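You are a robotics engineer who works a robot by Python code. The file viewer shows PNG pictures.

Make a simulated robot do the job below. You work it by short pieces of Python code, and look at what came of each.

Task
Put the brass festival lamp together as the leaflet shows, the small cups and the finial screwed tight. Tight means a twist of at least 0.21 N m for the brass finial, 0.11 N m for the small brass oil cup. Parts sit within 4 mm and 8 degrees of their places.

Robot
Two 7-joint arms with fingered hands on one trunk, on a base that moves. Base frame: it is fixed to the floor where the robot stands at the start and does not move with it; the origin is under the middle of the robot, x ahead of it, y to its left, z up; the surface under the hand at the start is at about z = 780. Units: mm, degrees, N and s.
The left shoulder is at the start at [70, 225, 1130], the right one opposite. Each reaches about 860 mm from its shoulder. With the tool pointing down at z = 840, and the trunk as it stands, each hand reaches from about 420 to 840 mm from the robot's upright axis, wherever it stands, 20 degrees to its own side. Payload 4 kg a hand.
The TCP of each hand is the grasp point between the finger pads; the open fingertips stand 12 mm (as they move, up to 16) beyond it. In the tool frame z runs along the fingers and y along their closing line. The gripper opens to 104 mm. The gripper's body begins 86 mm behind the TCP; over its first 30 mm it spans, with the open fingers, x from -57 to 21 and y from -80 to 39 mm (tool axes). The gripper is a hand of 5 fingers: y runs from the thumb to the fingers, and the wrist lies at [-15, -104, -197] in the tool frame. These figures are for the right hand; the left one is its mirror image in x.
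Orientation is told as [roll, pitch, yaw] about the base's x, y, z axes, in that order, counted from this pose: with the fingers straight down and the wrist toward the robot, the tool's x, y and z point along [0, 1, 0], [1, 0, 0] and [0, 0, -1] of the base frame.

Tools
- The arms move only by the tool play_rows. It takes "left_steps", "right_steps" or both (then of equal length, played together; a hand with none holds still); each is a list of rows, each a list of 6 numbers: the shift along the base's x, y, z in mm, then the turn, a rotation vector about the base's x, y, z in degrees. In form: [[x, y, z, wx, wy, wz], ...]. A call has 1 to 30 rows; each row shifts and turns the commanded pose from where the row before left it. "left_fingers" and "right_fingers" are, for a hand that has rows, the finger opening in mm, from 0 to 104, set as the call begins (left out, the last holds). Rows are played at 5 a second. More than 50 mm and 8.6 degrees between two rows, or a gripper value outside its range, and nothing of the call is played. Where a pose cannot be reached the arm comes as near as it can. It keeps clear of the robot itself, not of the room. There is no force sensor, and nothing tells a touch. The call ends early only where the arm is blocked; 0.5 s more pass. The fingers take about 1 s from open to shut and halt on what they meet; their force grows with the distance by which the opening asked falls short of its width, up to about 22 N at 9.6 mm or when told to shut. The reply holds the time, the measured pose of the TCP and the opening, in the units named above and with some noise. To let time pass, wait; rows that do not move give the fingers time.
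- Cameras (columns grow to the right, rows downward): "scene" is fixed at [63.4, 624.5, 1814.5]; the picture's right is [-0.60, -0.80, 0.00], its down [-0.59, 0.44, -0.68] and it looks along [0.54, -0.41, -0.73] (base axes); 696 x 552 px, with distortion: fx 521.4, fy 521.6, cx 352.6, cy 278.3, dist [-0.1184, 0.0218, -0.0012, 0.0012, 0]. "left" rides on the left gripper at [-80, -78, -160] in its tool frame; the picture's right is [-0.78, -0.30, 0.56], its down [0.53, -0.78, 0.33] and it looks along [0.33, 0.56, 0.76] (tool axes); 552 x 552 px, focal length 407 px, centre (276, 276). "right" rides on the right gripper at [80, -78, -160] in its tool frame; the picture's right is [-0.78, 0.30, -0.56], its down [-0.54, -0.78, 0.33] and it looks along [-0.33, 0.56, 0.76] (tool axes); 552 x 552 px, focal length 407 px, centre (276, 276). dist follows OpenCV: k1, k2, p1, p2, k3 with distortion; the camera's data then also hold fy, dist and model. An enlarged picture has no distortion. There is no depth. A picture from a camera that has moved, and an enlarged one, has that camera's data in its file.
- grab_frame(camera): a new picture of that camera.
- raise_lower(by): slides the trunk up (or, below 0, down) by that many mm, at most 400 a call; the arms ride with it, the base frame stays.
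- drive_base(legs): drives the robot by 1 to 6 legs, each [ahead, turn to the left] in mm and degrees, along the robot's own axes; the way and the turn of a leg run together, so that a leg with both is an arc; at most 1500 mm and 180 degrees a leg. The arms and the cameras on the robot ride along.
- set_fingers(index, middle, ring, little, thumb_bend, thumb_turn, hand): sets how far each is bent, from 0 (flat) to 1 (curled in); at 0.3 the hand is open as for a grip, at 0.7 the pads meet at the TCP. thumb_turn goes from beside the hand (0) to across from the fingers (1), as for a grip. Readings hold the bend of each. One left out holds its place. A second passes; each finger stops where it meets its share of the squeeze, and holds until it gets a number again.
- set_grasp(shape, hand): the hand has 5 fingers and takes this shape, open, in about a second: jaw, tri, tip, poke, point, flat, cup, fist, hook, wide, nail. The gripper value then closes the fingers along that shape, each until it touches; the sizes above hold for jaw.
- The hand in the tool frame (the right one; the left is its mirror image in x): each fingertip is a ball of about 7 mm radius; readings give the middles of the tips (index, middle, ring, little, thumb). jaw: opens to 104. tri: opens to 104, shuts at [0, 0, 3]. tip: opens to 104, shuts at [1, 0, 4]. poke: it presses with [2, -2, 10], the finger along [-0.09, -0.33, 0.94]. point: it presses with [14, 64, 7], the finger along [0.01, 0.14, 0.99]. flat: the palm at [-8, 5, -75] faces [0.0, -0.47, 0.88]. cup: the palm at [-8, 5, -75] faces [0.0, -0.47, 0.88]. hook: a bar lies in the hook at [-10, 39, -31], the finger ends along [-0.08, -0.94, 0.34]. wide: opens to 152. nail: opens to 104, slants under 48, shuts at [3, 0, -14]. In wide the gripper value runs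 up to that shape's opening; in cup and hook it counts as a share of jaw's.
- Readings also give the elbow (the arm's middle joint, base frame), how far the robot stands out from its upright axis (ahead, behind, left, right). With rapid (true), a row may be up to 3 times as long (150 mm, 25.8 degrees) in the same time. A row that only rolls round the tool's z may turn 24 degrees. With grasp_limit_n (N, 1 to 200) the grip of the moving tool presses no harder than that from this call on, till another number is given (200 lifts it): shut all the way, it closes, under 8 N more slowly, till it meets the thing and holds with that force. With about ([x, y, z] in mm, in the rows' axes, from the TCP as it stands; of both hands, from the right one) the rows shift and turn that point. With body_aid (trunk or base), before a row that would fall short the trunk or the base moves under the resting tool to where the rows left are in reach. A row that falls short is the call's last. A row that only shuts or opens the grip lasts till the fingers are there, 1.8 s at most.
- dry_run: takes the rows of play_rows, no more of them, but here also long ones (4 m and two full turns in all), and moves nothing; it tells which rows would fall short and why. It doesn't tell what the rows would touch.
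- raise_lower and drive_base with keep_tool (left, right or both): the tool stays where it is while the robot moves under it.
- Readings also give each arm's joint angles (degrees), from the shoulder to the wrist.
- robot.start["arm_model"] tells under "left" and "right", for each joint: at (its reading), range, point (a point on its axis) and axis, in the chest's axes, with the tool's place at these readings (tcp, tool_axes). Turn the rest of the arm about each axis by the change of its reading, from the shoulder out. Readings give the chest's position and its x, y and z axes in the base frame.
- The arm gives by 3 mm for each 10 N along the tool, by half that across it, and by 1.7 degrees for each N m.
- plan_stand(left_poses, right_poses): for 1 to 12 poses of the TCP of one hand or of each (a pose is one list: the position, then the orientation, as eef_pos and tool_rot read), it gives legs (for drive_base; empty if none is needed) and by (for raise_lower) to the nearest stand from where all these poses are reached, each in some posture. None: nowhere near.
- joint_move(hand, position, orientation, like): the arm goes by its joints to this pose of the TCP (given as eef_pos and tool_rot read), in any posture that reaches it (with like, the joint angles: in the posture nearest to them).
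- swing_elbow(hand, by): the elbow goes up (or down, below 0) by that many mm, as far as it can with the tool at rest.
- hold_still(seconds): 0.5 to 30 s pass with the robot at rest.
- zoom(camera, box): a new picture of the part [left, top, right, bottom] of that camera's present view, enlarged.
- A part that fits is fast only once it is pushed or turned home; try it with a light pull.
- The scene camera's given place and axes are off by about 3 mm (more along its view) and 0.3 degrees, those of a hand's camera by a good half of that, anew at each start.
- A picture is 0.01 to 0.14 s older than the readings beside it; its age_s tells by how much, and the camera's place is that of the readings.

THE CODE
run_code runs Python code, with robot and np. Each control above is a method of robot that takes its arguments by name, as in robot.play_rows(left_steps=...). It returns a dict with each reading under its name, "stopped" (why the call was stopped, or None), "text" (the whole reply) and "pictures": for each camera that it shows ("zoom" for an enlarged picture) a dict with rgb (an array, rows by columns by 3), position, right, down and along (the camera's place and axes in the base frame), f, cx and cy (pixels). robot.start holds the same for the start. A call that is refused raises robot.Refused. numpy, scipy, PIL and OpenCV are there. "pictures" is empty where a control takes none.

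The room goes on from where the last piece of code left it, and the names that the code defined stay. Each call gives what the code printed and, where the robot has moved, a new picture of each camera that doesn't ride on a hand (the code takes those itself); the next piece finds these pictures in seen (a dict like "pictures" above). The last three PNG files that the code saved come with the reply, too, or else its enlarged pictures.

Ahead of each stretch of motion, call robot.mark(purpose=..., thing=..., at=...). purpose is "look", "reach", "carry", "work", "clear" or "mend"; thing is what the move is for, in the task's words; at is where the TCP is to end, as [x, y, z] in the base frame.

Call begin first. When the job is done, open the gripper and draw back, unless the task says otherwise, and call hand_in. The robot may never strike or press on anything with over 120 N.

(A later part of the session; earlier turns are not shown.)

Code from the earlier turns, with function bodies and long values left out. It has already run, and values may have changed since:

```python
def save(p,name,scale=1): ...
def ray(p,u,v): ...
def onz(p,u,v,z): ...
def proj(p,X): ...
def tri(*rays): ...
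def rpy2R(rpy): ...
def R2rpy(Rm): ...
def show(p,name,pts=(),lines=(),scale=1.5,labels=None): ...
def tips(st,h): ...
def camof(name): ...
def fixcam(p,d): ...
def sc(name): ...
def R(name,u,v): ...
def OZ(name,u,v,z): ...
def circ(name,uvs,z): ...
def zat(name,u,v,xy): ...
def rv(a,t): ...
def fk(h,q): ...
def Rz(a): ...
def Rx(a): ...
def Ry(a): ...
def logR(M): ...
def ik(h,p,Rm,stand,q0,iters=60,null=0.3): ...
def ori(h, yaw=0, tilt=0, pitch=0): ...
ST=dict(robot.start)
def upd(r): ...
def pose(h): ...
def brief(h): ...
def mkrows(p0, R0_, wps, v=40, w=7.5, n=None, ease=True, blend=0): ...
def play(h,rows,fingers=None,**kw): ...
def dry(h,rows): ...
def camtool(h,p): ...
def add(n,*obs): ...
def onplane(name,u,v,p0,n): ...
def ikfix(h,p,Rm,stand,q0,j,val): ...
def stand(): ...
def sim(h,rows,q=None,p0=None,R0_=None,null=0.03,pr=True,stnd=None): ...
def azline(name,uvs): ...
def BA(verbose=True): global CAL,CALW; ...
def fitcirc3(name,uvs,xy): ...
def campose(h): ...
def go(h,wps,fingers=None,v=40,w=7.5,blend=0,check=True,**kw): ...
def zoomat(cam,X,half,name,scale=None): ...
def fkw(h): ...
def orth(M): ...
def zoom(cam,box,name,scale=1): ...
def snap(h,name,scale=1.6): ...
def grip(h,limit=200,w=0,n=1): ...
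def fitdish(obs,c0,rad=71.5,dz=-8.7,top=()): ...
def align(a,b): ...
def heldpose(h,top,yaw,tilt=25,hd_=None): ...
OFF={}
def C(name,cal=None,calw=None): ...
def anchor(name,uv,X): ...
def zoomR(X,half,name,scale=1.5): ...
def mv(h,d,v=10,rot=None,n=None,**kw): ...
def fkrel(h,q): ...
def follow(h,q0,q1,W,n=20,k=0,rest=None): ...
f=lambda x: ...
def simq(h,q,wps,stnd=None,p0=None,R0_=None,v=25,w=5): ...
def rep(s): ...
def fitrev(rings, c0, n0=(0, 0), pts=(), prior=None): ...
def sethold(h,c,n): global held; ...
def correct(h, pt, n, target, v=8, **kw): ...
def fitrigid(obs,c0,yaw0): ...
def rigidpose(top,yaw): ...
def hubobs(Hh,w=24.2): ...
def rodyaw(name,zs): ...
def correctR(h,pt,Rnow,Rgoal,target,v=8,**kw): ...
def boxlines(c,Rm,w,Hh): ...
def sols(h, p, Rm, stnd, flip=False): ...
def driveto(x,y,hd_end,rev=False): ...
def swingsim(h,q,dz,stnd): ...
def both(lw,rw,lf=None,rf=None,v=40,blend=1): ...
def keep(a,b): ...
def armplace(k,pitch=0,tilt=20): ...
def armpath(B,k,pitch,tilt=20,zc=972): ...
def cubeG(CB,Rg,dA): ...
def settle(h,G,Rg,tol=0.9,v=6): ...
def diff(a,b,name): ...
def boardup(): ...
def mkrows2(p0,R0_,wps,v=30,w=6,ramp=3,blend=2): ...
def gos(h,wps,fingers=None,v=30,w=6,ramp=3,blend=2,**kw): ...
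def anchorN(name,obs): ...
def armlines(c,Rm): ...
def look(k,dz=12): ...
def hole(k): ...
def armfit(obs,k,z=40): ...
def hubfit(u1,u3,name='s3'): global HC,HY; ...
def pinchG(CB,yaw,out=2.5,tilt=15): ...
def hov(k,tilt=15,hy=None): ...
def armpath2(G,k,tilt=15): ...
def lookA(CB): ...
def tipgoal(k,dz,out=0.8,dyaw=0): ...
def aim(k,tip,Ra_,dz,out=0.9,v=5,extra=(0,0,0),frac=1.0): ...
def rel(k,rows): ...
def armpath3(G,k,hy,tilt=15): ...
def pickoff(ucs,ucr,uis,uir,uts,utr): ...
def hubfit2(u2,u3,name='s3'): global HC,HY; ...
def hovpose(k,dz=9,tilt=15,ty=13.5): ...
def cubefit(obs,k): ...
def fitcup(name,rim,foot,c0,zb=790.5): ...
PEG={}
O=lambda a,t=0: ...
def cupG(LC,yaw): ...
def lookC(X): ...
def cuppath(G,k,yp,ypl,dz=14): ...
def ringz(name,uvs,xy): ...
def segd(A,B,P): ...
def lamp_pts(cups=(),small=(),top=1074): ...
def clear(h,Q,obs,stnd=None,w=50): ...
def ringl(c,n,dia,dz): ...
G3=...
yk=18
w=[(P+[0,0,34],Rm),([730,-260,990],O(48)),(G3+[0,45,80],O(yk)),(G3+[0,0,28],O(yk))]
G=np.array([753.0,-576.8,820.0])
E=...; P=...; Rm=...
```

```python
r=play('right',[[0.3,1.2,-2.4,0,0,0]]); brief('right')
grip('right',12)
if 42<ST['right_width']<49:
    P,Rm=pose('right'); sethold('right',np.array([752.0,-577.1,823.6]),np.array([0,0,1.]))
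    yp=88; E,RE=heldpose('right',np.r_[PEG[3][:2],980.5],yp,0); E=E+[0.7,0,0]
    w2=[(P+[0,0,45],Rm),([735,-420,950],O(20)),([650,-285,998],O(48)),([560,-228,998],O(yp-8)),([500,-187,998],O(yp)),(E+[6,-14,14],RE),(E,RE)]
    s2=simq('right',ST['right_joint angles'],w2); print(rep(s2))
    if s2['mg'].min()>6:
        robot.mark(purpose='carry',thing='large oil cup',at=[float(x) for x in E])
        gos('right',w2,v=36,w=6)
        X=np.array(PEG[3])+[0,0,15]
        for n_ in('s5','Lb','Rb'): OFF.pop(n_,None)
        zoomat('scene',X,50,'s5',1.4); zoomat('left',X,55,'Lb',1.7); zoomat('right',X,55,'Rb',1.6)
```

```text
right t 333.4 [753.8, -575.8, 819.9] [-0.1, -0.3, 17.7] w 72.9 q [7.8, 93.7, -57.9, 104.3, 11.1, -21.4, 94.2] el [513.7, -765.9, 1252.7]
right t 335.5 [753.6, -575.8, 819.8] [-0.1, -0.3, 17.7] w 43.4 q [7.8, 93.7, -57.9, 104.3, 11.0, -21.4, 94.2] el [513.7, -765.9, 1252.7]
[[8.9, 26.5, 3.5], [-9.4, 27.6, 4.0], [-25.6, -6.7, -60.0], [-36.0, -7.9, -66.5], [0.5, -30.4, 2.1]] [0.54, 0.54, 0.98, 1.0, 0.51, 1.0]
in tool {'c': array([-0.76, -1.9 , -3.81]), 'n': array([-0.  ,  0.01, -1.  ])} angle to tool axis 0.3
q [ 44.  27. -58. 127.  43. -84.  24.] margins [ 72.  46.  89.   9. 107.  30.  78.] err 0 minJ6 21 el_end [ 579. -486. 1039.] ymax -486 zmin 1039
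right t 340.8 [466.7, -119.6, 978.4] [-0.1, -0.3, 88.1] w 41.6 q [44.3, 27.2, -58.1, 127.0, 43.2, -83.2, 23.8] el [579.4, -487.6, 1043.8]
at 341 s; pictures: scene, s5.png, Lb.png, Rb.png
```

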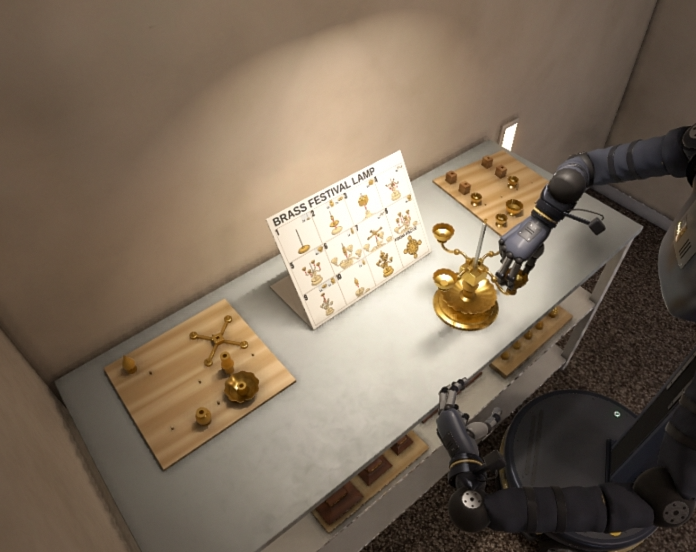

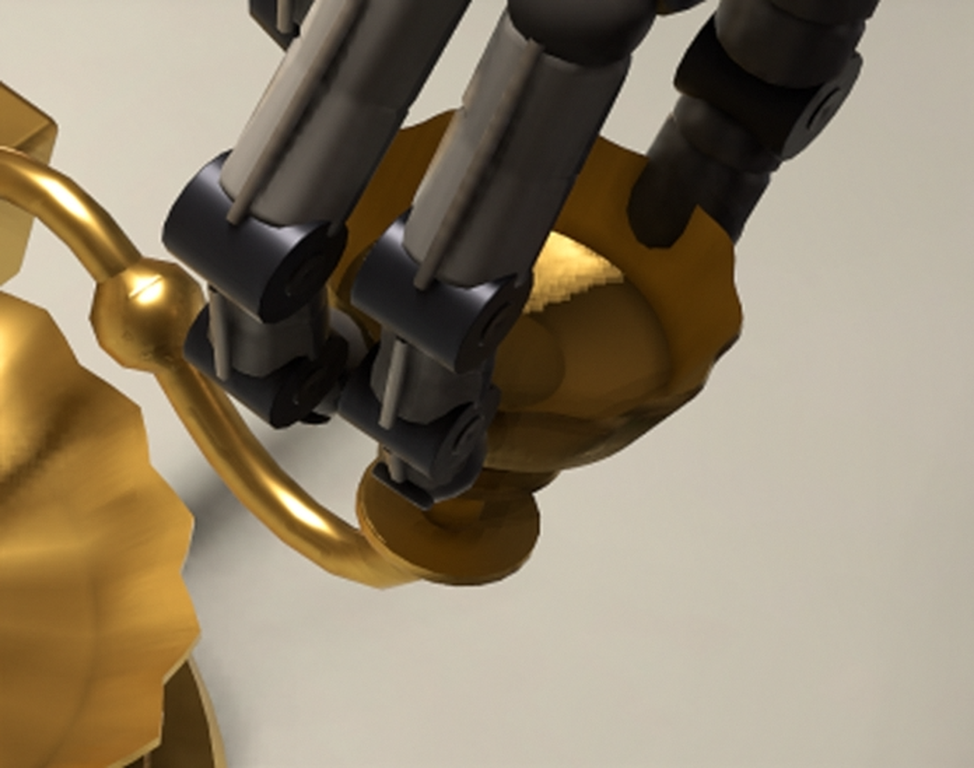

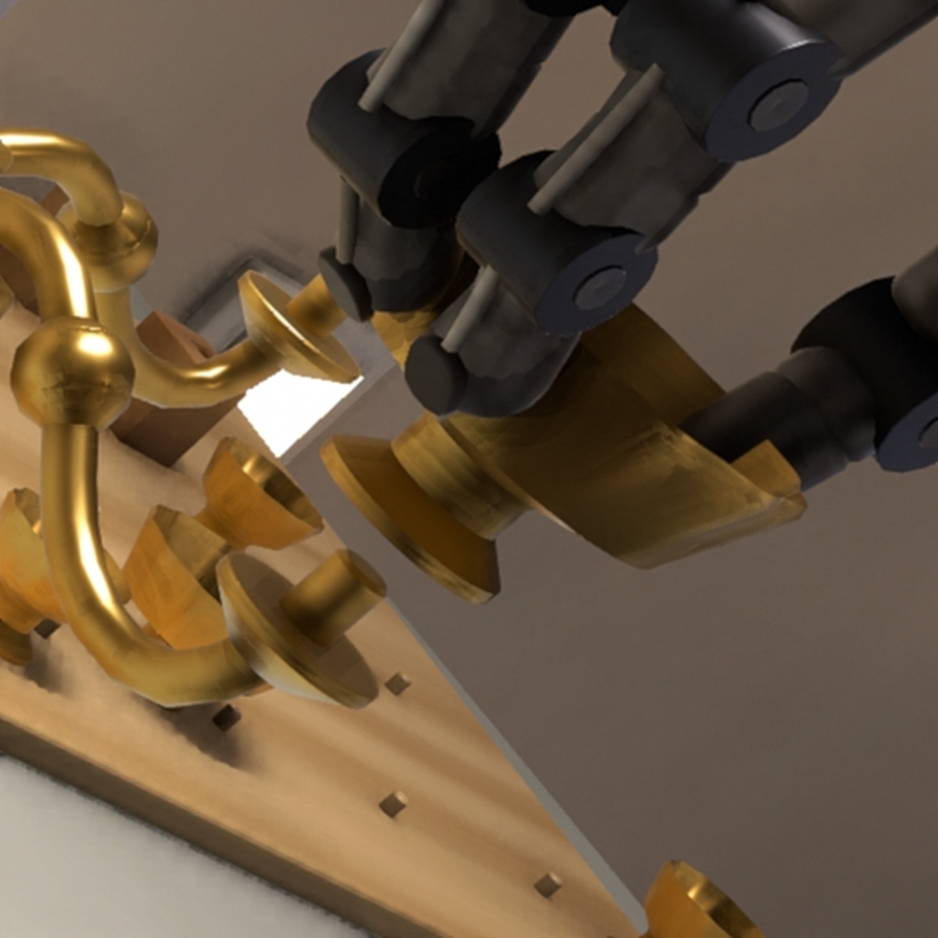

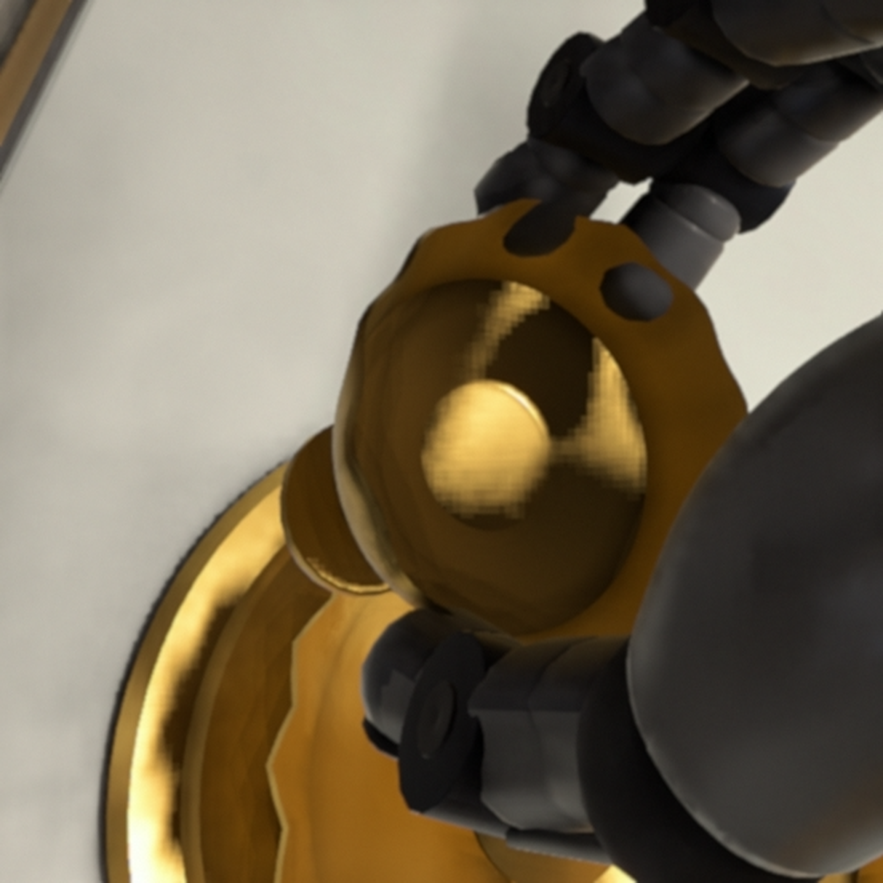

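```python
OFF['s5']=np.array([0,-0.3,0.2])
D=circ('s5',[(358,510),(372,470),(530,494),(540,525),(520,565),(460,578),(385,555)],933.5); print(D)
Dr=circ('Rb',[(332,426),(298,452),(281,505),(292,552),(325,585),(365,594)],933.5); print(Dr)
OFF['Rb']=D[0]-Dr[0]
anchorN('Lb',[((364,573),np.r_[D[0][:2],942.5]),((302,624.5),D[0])])
c,n=fitrev([('s5',[(552,231),(625,275),(665,340),(668,385)],42.2,-14.4),('s5',[(525,316),(555,340),(564,368),(548,392)],17.9,-18.4),
 ('Rb',[(385,312),(480,279),(580,318),(646,455),(615,565),(555,622)],42.2,-14.4),('Rb',[(422,450),(487,380),(551,452),(492,530)],17.9,-18.4)],[467,-120,982],pts=[('Lb',(403.5,527.5),-32.1)])
print('foot',c-32.1*n)
print(tri(R('Lb',403.5,527.5),(D[0],np.array([0,0,1.]))))
c0=np.r_[D[0][:2],982.5]; n0=np.array([0,0,1.])
for nm in ['Lb','s5','Rb']:
    show(C(nm),nm+'o',pts=[np.r_[D[0][:2],942.5]],lines=[ringl(c0,n0,54.3,0),ringl(c0,n0,26.1,-32.1),ringl(c0,n0,42.1,-17 if nm=='Lb' else -14.4),ringl(c0,n0,17.9,-18.4),ringl(D[0],n0,23.7,0)],scale=sc(nm))
```

```text
(array([ 465.91, -120.01,  933.5 ]), np.float64(23.7), array([ 0.1, -0.3,  0.2,  0. , -0. , -0.5,  0.5]))
(array([ 467.89, -123.33,  933.5 ]), np.float64(22.9), array([ 0. , -0.1, -0. ,  0.1, -0. , -0. ]))
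Lb off [1.3 0.3 2.5] spread 0.2
top [ 465.87 -117.59  983.28] axis [-0.01  0.03  1.  ] lean 1.9 res [-0.4 -0.5 -0.4 -0.7 -0.5 -0.5 -0.2  0.7 -0.5 -0.  -0.7 -0.7  0.3 -0.1  0.5 -0.5 -1.  -0.1  1.2 -1.7]
foot [ 466.11 -118.62  951.19]
(array([ 466.2 , -119.81,  949.76]), [0.35, 0.35])
at 341 s; pictures: Lbo.png, s5o.png, Rbo.png
```

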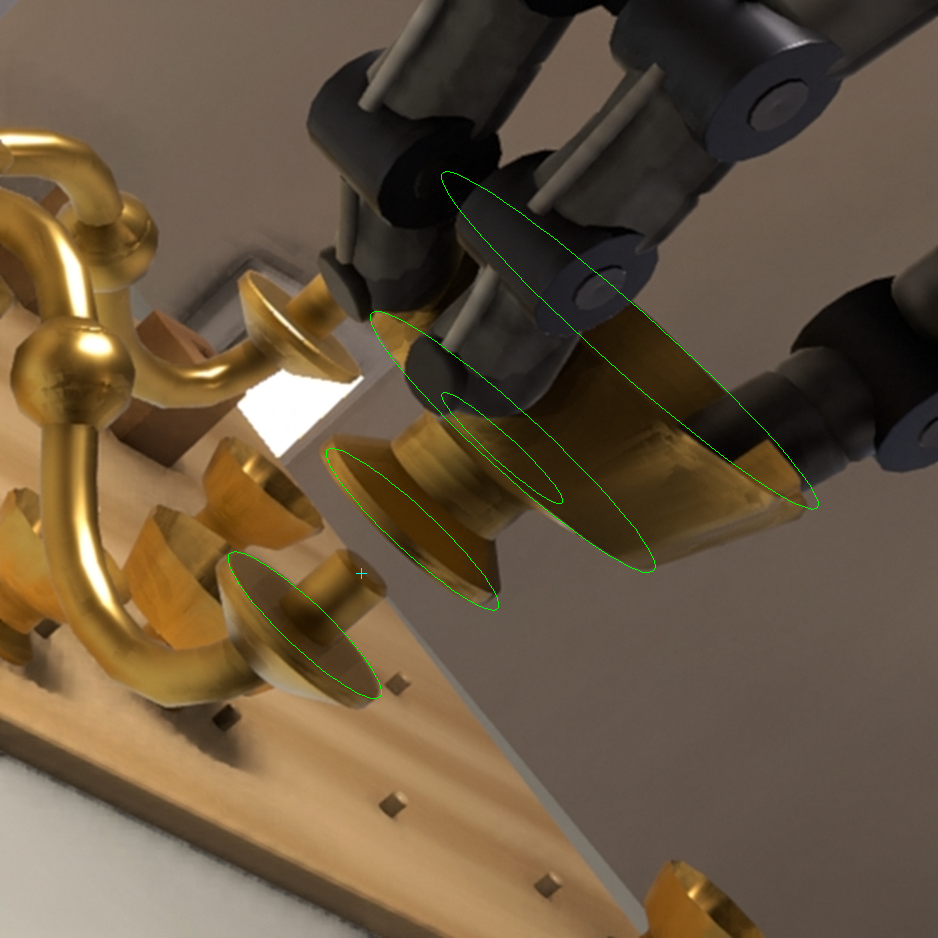

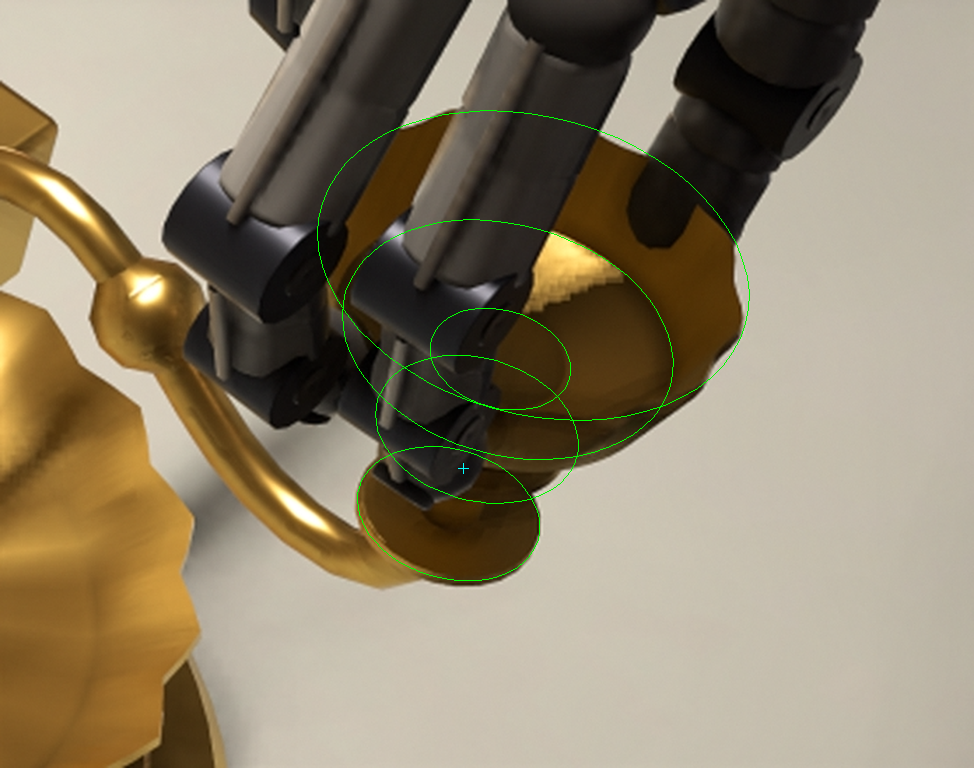

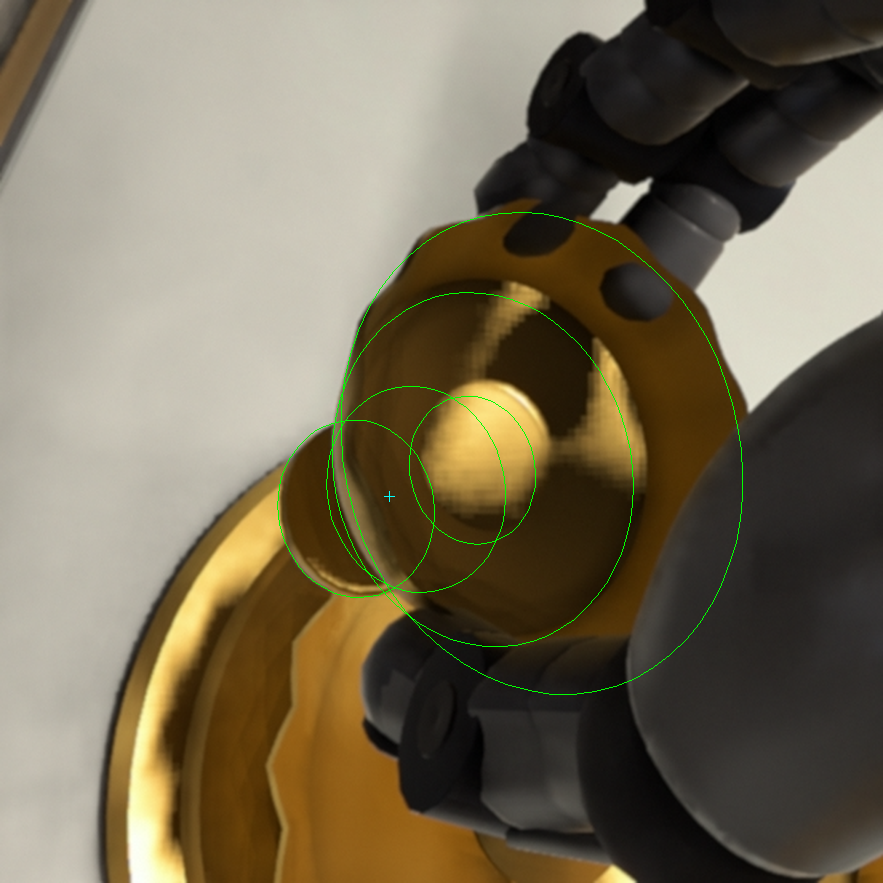

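```python
P,_=pose('right')
robot.mark(purpose='carry',thing='large oil cup',at=[float(P[0]-.3),float(P[1]-1.3),960.5])
r=play('right',[[-0.2,-1.0,-3,0,0,0],[-0.1,-0.3,-4,0,0,0],[0,0,-3,0,0,0],[0,0,-3,0,0,0]]); brief('right')
X=np.array(PEG[3])+[0,0,8]
zoomat('left',X,50,'Lb',1.3)
```

```text
right t 341.8 [465.2, -121.2, 963.2] [-0.1, -0.3, 88.1] w 41.6 q [42.7, 27.9, -58.9, 126.4, 41.7, -81.3, 23.1] el [577.4, -498.5, 1036.0]
at 342 s; pictures: scene, Lb.png
```

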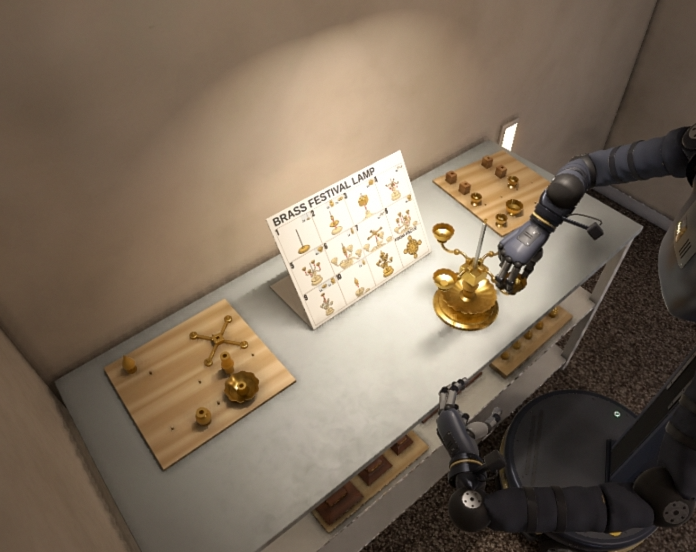

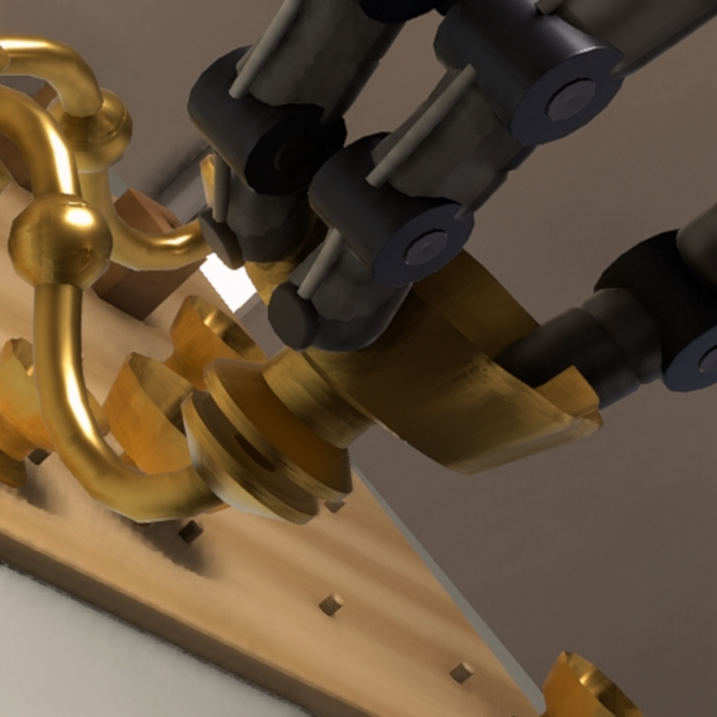

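```python
r=play('right',[[0,0,-2.5,0,0,0],[0,0,-2.2,0,0,0]]); brief('right')
zoomat('left',X,50,'Lb',1.2)
P,Rm=pose('right'); yk=18
G2=np.array([742.5,-484.1,822.6])+[0.4,-0.8,-2.7]
w=[(P+[0,0,36],Rm),([500,-187,1002],O(88)),([560,-230,1002],O(80)),([660,-310,995],O(45)),(G2+[-8,40,80],O(yk)),(G2+[0,0,28],O(yk))]
s=simq('right',ST['right_joint angles'],w); print(rep(s),clear('right',s['Q'],lamp_pts(cups=[2,1]),w=74))
if s['mg'].min()>6 and P[2]<961.5:
    robot.mark(purpose='clear',thing='large oil cup',at=[float(x) for x in P+[0,0,36]])
    play('right',[[0]*6],fingers=74)
    robot.mark(purpose='reach',thing='large oil cup',at=[float(x) for x in G2])
    gos('right',w,v=40,w=6)
    for n_ in('s5','Rb'): OFF.pop(n_,None)
    zoomat('right',G2,62,'Rb',1.6); zoomat('scene',np.array([560,-100,950.]),140,'s5',1.2)
```

```text
right t 342.7 [467.0, -121.2, 959.1] [-0.1, -0.5, 88.1] w 41.9 q [42.2, 27.9, -59.2, 126.0, 41.2, -80.6, 22.8] el [574.4, -494.2, 1034.4]
q [ -2.  85. -34. 113.  26. -40.  76.] margins [ 64.  50.  88.   9. 106.  30.  96.] err 0 minJ6 40 el_end [ 520. -761. 1210.] ymax -487 zmin 1044 {'rest': (21, 4), 'thumb': (24, 0), 'index': (26, 0), 'mid': (27, 0), 'palm2': (37, 3)}
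right t 348.7 [742.7, -484.7, 847.5] [-0.1, 0.1, 18.1] w 75.7 q [-2.5, 84.7, -33.8, 113.1, 26.2, -40.7, 75.0] el [519.1, -759.8, 1208.5]
at 349 s; pictures: scene, Lb.png, Rb.png, s5.png
```

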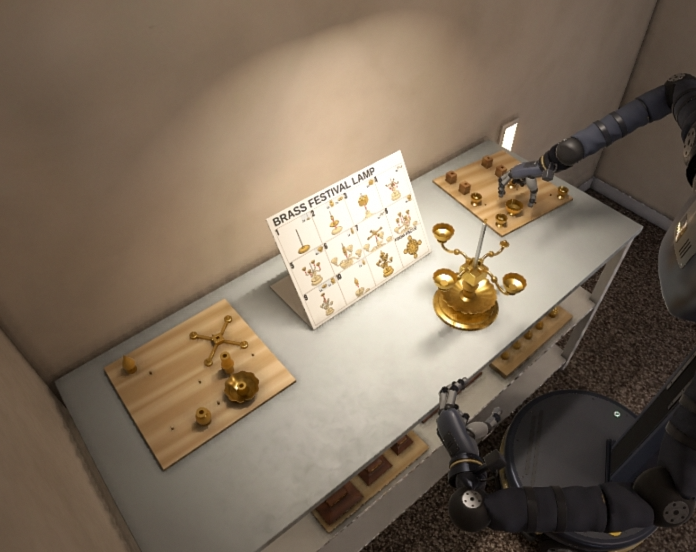

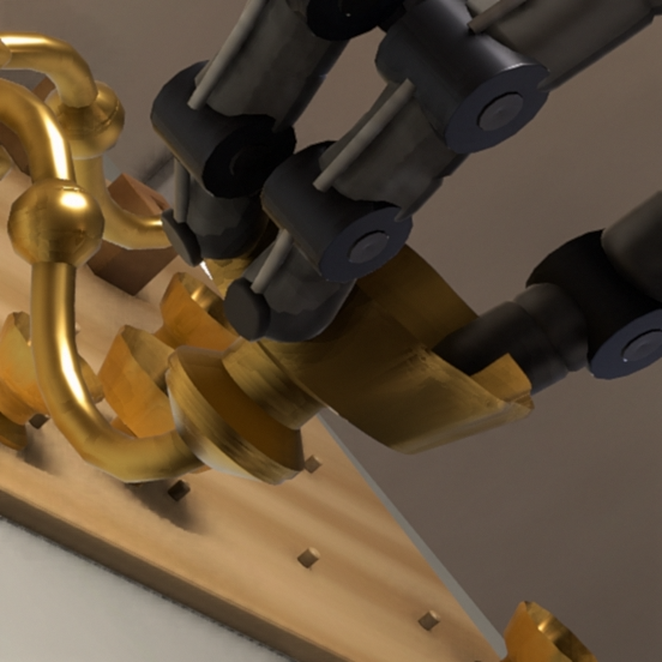

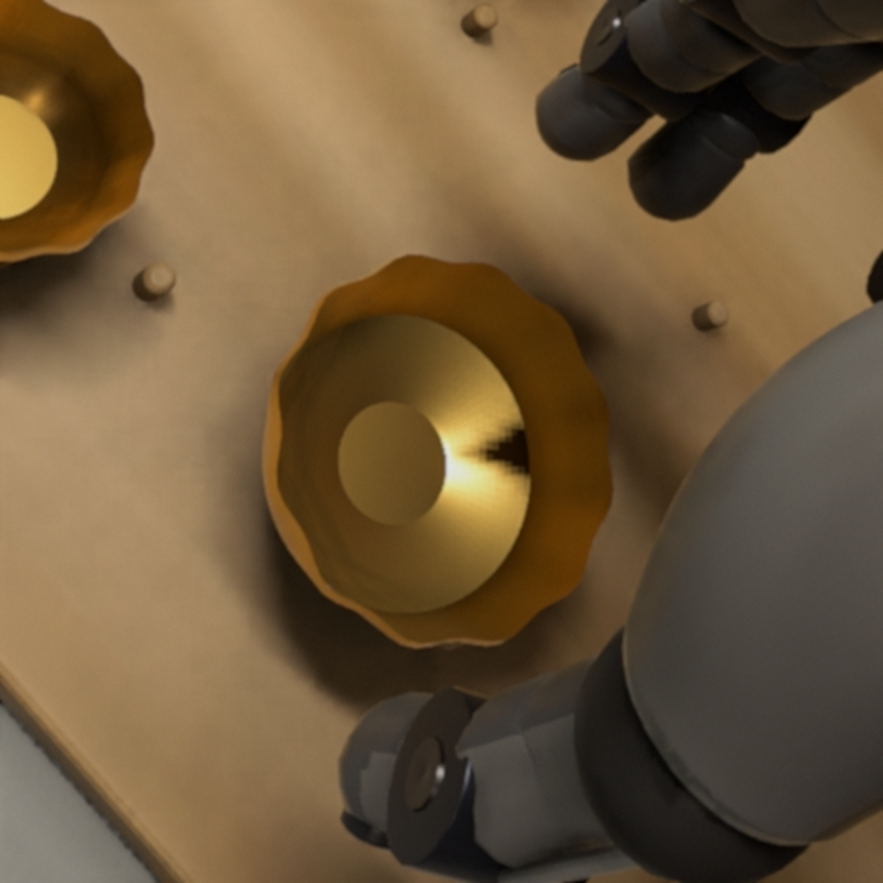

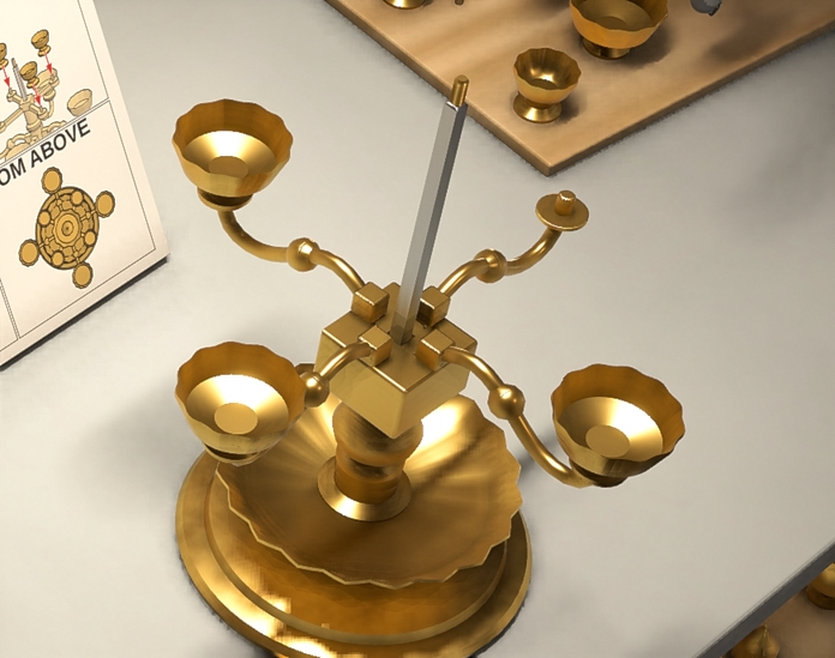

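```python
cc=circ('Rb',[(338,462),(391,401),(446,465),(393,525)],822.6-18.4); print(cc)
keep('Rb','Rsm') if False else None
snap('right','Rsm0',1.6)
G=np.r_[cc[0][:2]+[0.8,0],820.0]
robot.mark(purpose='reach',thing='large oil cup',at=[float(x) for x in G])
r=go('right',[(G,O(yk))],v=10)
P,Rm=pose('right')
if np.linalg.norm(P-G)<3.5:
    grip('right',12)
    if 41<ST['right_width']<49:
        P,Rm=pose('right'); sethold('right',np.r_[cc[0][:2],P[2]+4.5],np.array([0,0,1.]))
        yp=62; E,RE=heldpose('right',np.r_[PEG[0][:2],981],yp,0); E=E+[0,-0.8,0]
        w2=[(P+[0,0,48],Rm),([700,-390,950],O(24)),(E+[35,-50,18],O(yp-12)),(E+[6,-8,12],RE),(E,RE)]
        s2=simq('right',ST['right_joint angles'],w2+[(E-[0,0,18],RE)]); print(rep(s2),clear('right',s2['Q'],lamp_pts(cups=[2,1,3]),w=74))
        if s2['mg'].min()>6:
            robot.mark(purpose='carry',thing='large oil cup',at=[float(x) for x in E])
            gos('right',w2,v=34,w=6)
            X=np.array(PEG[0])+[0,0,15]
            for n_ in('s5','Lb','Rb'): OFF.pop(n_,None)
            zoomat('scene',X,50,'s5',1.4); zoomat('left',X,55,'Lb',1.7); zoomat('right',X,55,'Rb',1.6)
```

```text
(array([ 741.7 , -485.36,  804.2 ]), np.float64(18.1), array([-0.1,  0.1, -0.1,  0.1]))
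right t 349.8 [743.0, -483.7, 819.6] [-0.1, 0.1, 18.1] w 75.7 q [0.1, 81.2, -38.0, 110.0, 23.0, -39.8, 75.2] el [519.5, -758.9, 1184.0]
right t 351.5 [743.0, -483.3, 819.5] [-0.1, 0.1, 18.1] w 43.5 q [0.1, 81.2, -38.0, 110.0, 23.0, -39.8, 75.2] el [519.5, -758.9, 1184.0]
[[8.8, 27.2, 4.0], [-9.0, 27.8, 3.4], [-25.4, -7.2, -55.7], [-35.6, -7.4, -62.9], [0.0, -33.4, 2.9]] [0.54, 0.55, 0.95, 0.96, 0.51, 1.0]
in tool {'c': array([-1.57, -1.88, -4.49]), 'n': array([-0., -0., -1.])} angle to tool axis 0.1
q [ 33.  48. -45. 132.  40. -79.  35.] margins [ 66.  58. 102.   8. 119.  33.  96.] err 0 minJ6 40 el_end [ 571. -617. 1064.] ymax -615 zmin 1064 {'thumb': (23, 17), 'index': (27, 17), 'mid': (28, 17), 'index2': (41, 17), 'rest': (58, 17)}
right t 355.1 [579.6, -223.9, 976.9] [0.0, 0.4, 61.7] w 41.9 q [35.6, 48.5, -44.5, 132.9, 42.5, -81.4, 35.8] el [575.2, -611.1, 1072.8]
at 355 s; pictures: scene, s5.png, Lb.png, Rb.png
```

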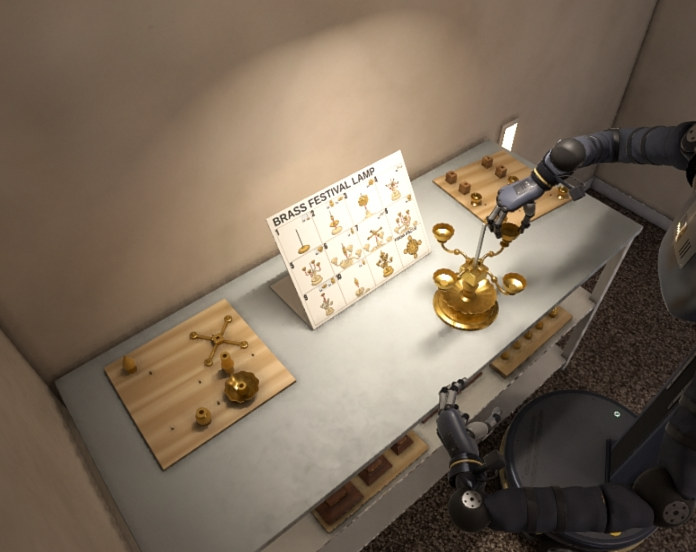

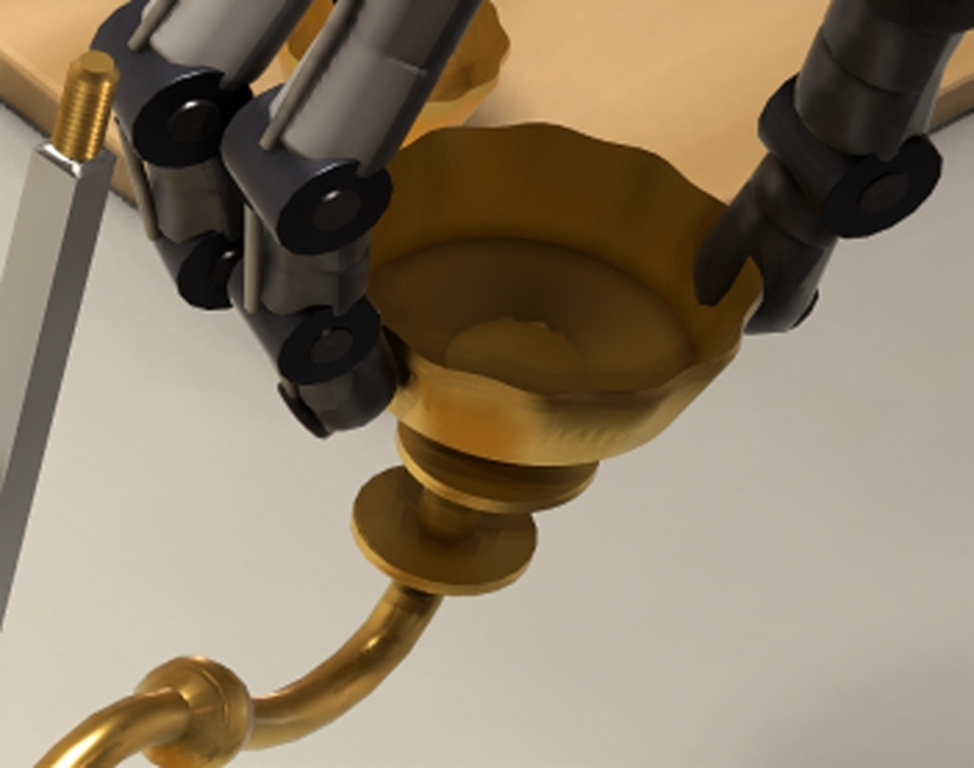

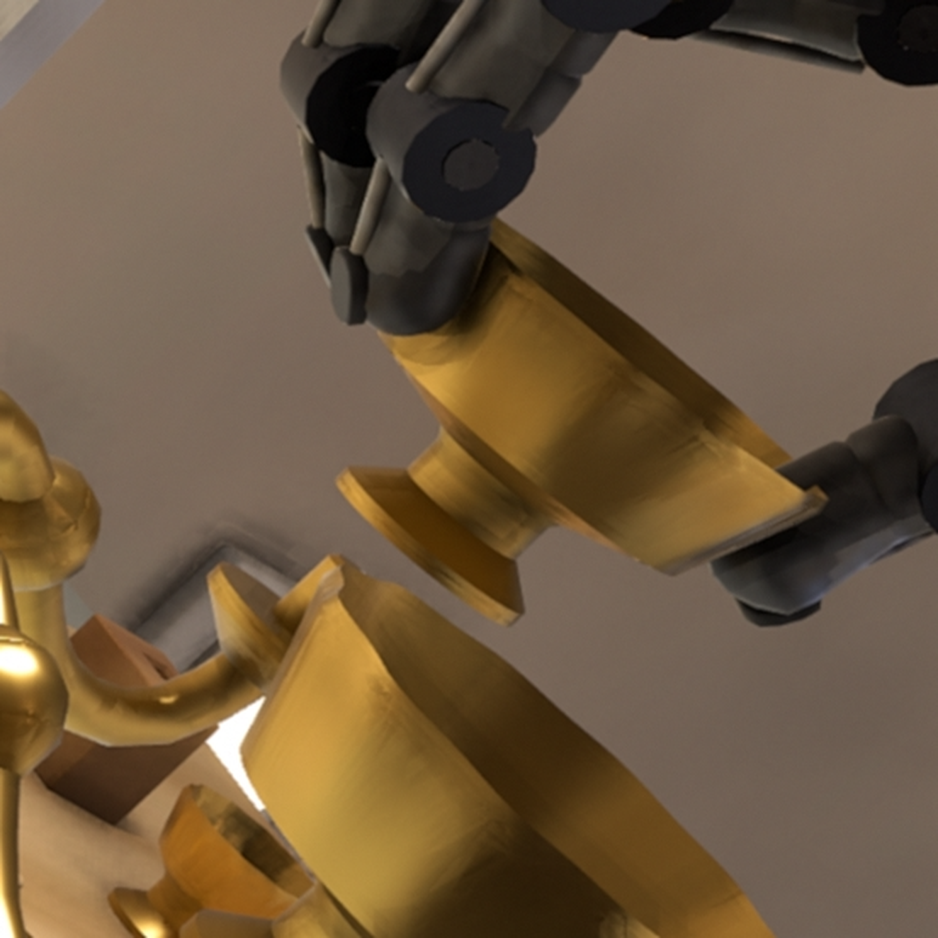

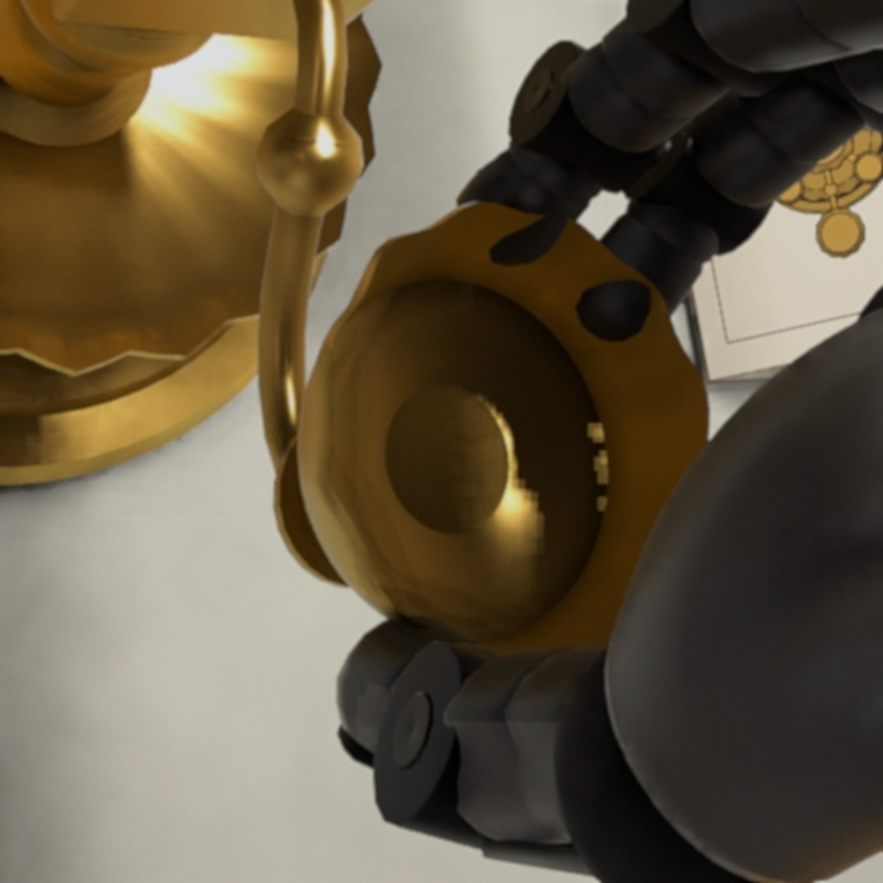

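```python
OFF['s5']=np.array([0,-0.3,0.2])
D=circ('s5',[(352,520),(372,477),(402,466),(530,517),(537,545),(510,578),(455,586),(385,565)],934.3); print(D)
Dr=circ('Rb',[(296,440),(280,468),(275,500),(288,550),(318,577),(343,586)],934.3); print(Dr)
OFF['Rb']=D[0]-Dr[0]
OFF['Lb']=np.array([1.3,0.4,2.7])
print(proj(C('Lb'),np.r_[D[0][:2],943.4])*1.7)
c,n=fitrev([('s5',[(385,262),(480,237),(580,252),(660,300),(692,355)],42.2,-14.4),('s5',[(447,355),(470,327),(512,319),(565,338),(585,368)],17.9,-18.4),
 ('s5',[(398,440),(420,485),(500,514),(565,503),(599,468)],26.1,-32.1),
 ('Rb',[(352,310),(430,281),(535,318),(605,455),(578,570),(515,632)],42.2,-14.4),('Rb',[(386,458),(448,385),(511,460),(452,533)],17.9,-18.4)],[578,-225,982],pts=[('Lb',(423,555),-32.1)])
print('foot',c-32.1*n)
print('foot tri',tri(R('s5',498,449),R('Lb',423,555)))
c0=np.r_[D[0][:2],982.5]; n0=np.array([0,0,1.])
for nm in ['Lb','s5']:
    show(C(nm),nm+'o',pts=[np.r_[D[0][:2],943.4]],lines=[ringl(c0,n0,54.3,0),ringl(c0,n0,26.1,-32.1),ringl(c0,n0,42.1,-17 if nm=='Lb' else -14.4),ringl(c0,n0,17.9,-18.4),ringl(D[0],n0,23.7,0)],scale=sc(nm))
```

```text
(array([ 580.22, -223.15,  934.3 ]), np.float64(23.8), array([ 0.1,  0.1, -0.1, -0.2,  0.2,  0.2, -0.3,  0. ]))
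(array([ 579.46, -227.14,  934.3 ]), np.float64(22.5), array([ 0.1, -0. , -0.1,  0.1, -0.1,  0. ]))
[348.31 569.29]
top [ 578.12 -221.56  983.52] axis [0.07 0.06 1.  ] lean 5.4 res [-0.8 -0.   0.4  0.4 -0.8  0.7 -0.1 -0.4 -0.2 -0.2  0.3 -0.  -0.   0.   0.3 -0.4 -0.2 -0.9 -0.8  0.2 -0.3  0.8 -0.6 -1.1  0.3  0.1 -2.2]
foot [ 575.81 -223.56  951.57]
foot tri (array([ 575.97, -224.48,  950.39]), [0.46, 0.46])
at 355 s; pictures: Lbo.png, s5o.png
```

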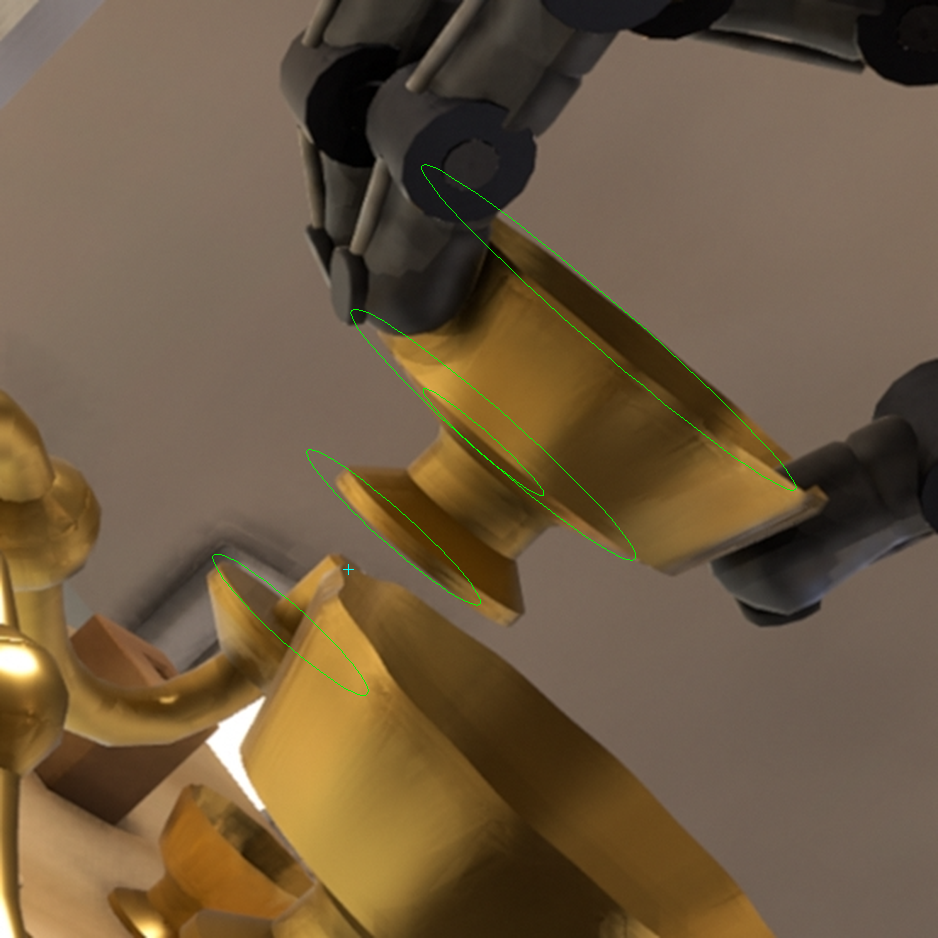

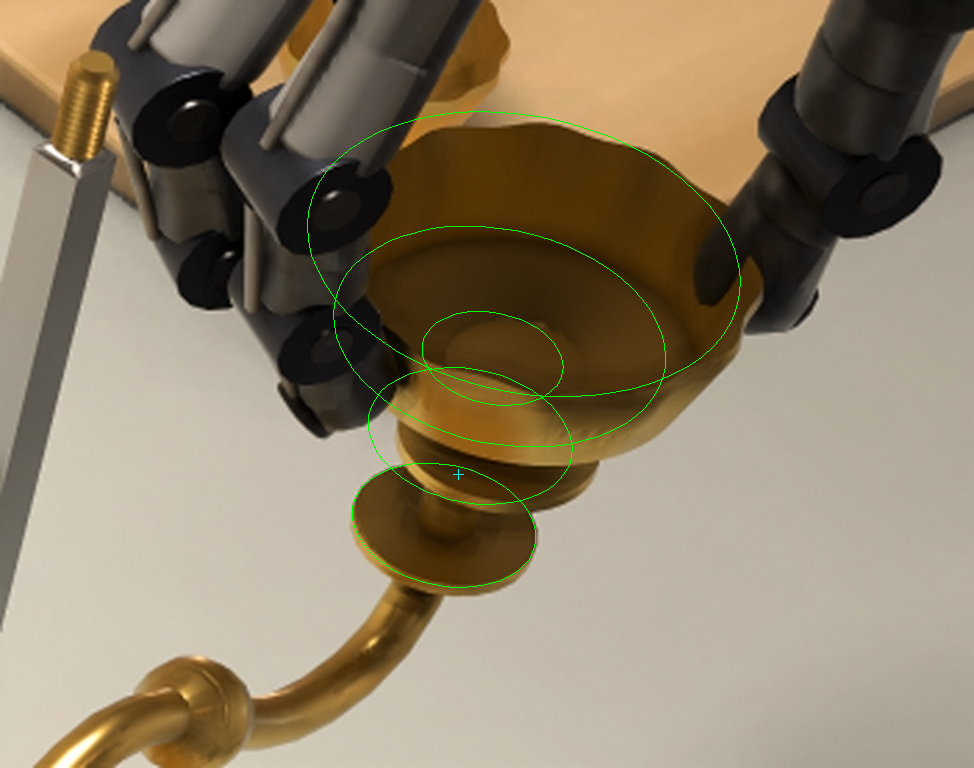

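```python
P,_=pose('right')
robot.mark(purpose='carry',thing='large oil cup',at=[float(P[0]+3.6),float(P[1]+0.6),960.])
nn=np.array([0.03,0.02,1]); nn/=np.linalg.norm(nn)
correct('right',np.array([575.9,-224.2,951]),nn,[580.2,-223.15,946],v=4)
X=np.array(PEG[0])+[0,0,15]
zoomat('scene',X,50,'s5',1.4); zoomat('left',X,55,'Lb',1.7)
c0=np.r_[D[0][:2],978]
for nm in ['Lb','s5']:
    show(C(nm),nm+'o',pts=[np.r_[D[0][:2],943.4]],lines=[ringl(c0,n0,54.3,0),ringl(c0,n0,26.1,-32.1),ringl(c0,n0,42.1,-17 if nm=='Lb' else -14.4),ringl(c0,n0,17.9,-18.4),ringl(D[0],n0,23.7,0)],scale=sc(nm))
import os; os.remove('s5.png'); os.remove('Lb.png')
```

```text
right t 356.2 [584.7, -224.0, 972.9] [-0.6, -1.6, 61.6] w 41.9 q [33.8, 49.4, -44.5, 133.2, 39.9, -78.5, 35.6] el [573.4, -620.5, 1068.5]
at 356 s; pictures: scene, Lbo.png, s5o.png
```

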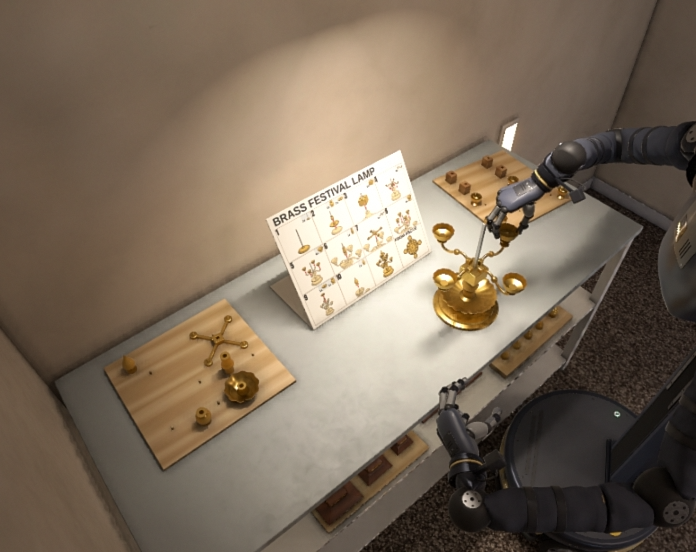

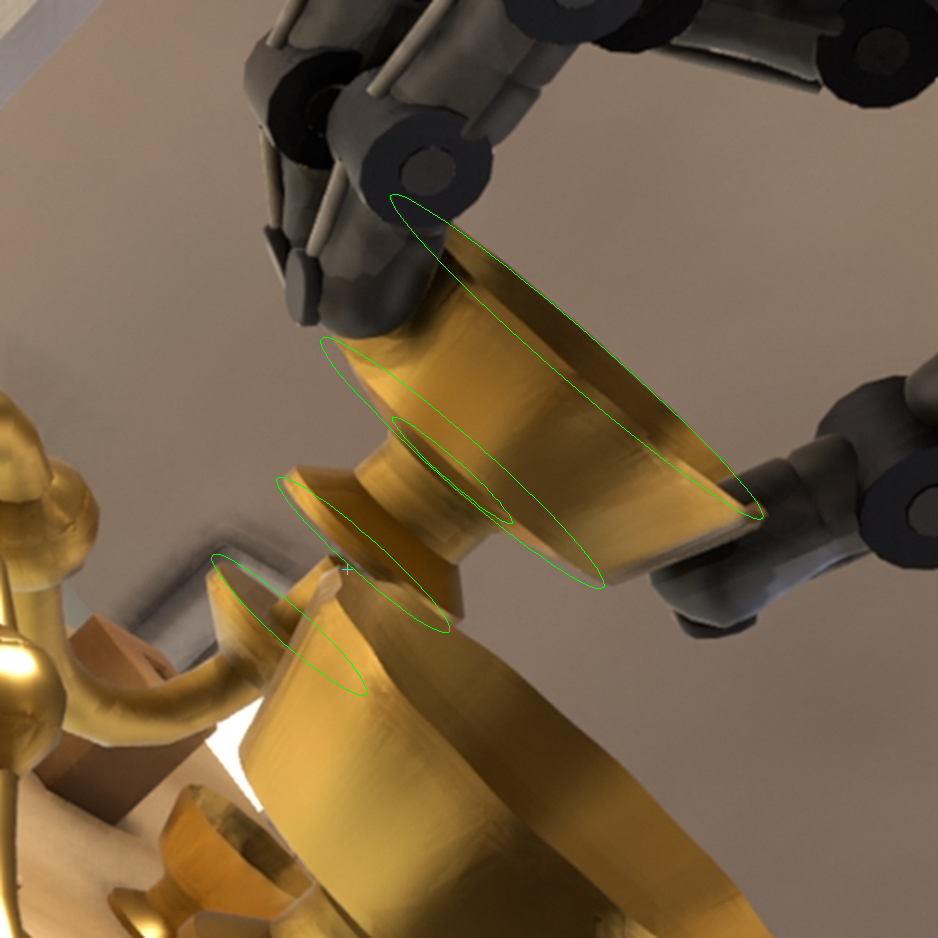

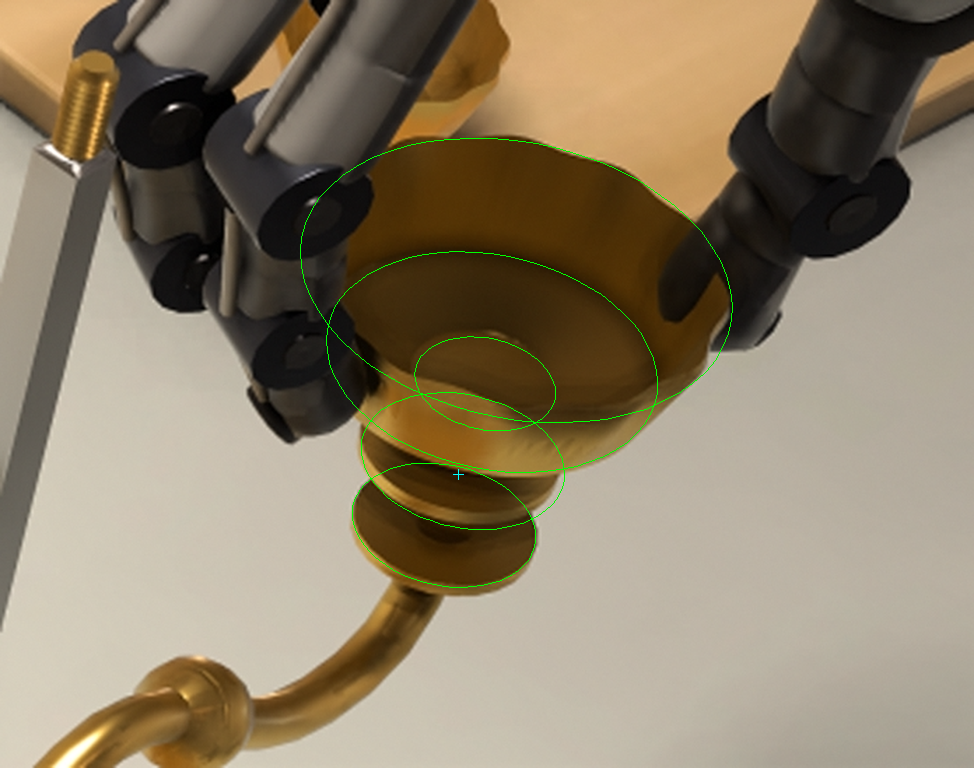

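```python
r=play('right',[[-0.4,-0.1,-3,0,0,0],[0,0,-3,0,0,0],[0,0,-3,0,0,0]]); brief('right')
X=np.array(PEG[0])+[0,0,8]
zoomat('scene',X,50,'s5',1.2)
```

```text
right t 357.2 [584.4, -224.1, 962.5] [-0.6, -1.6, 61.6] w 42.7 q [32.6, 49.5, -45.1, 132.7, 38.6, -77.3, 35.4] el [568.9, -621.2, 1067.0]
at 357 s; pictures: scene, s5.png
```

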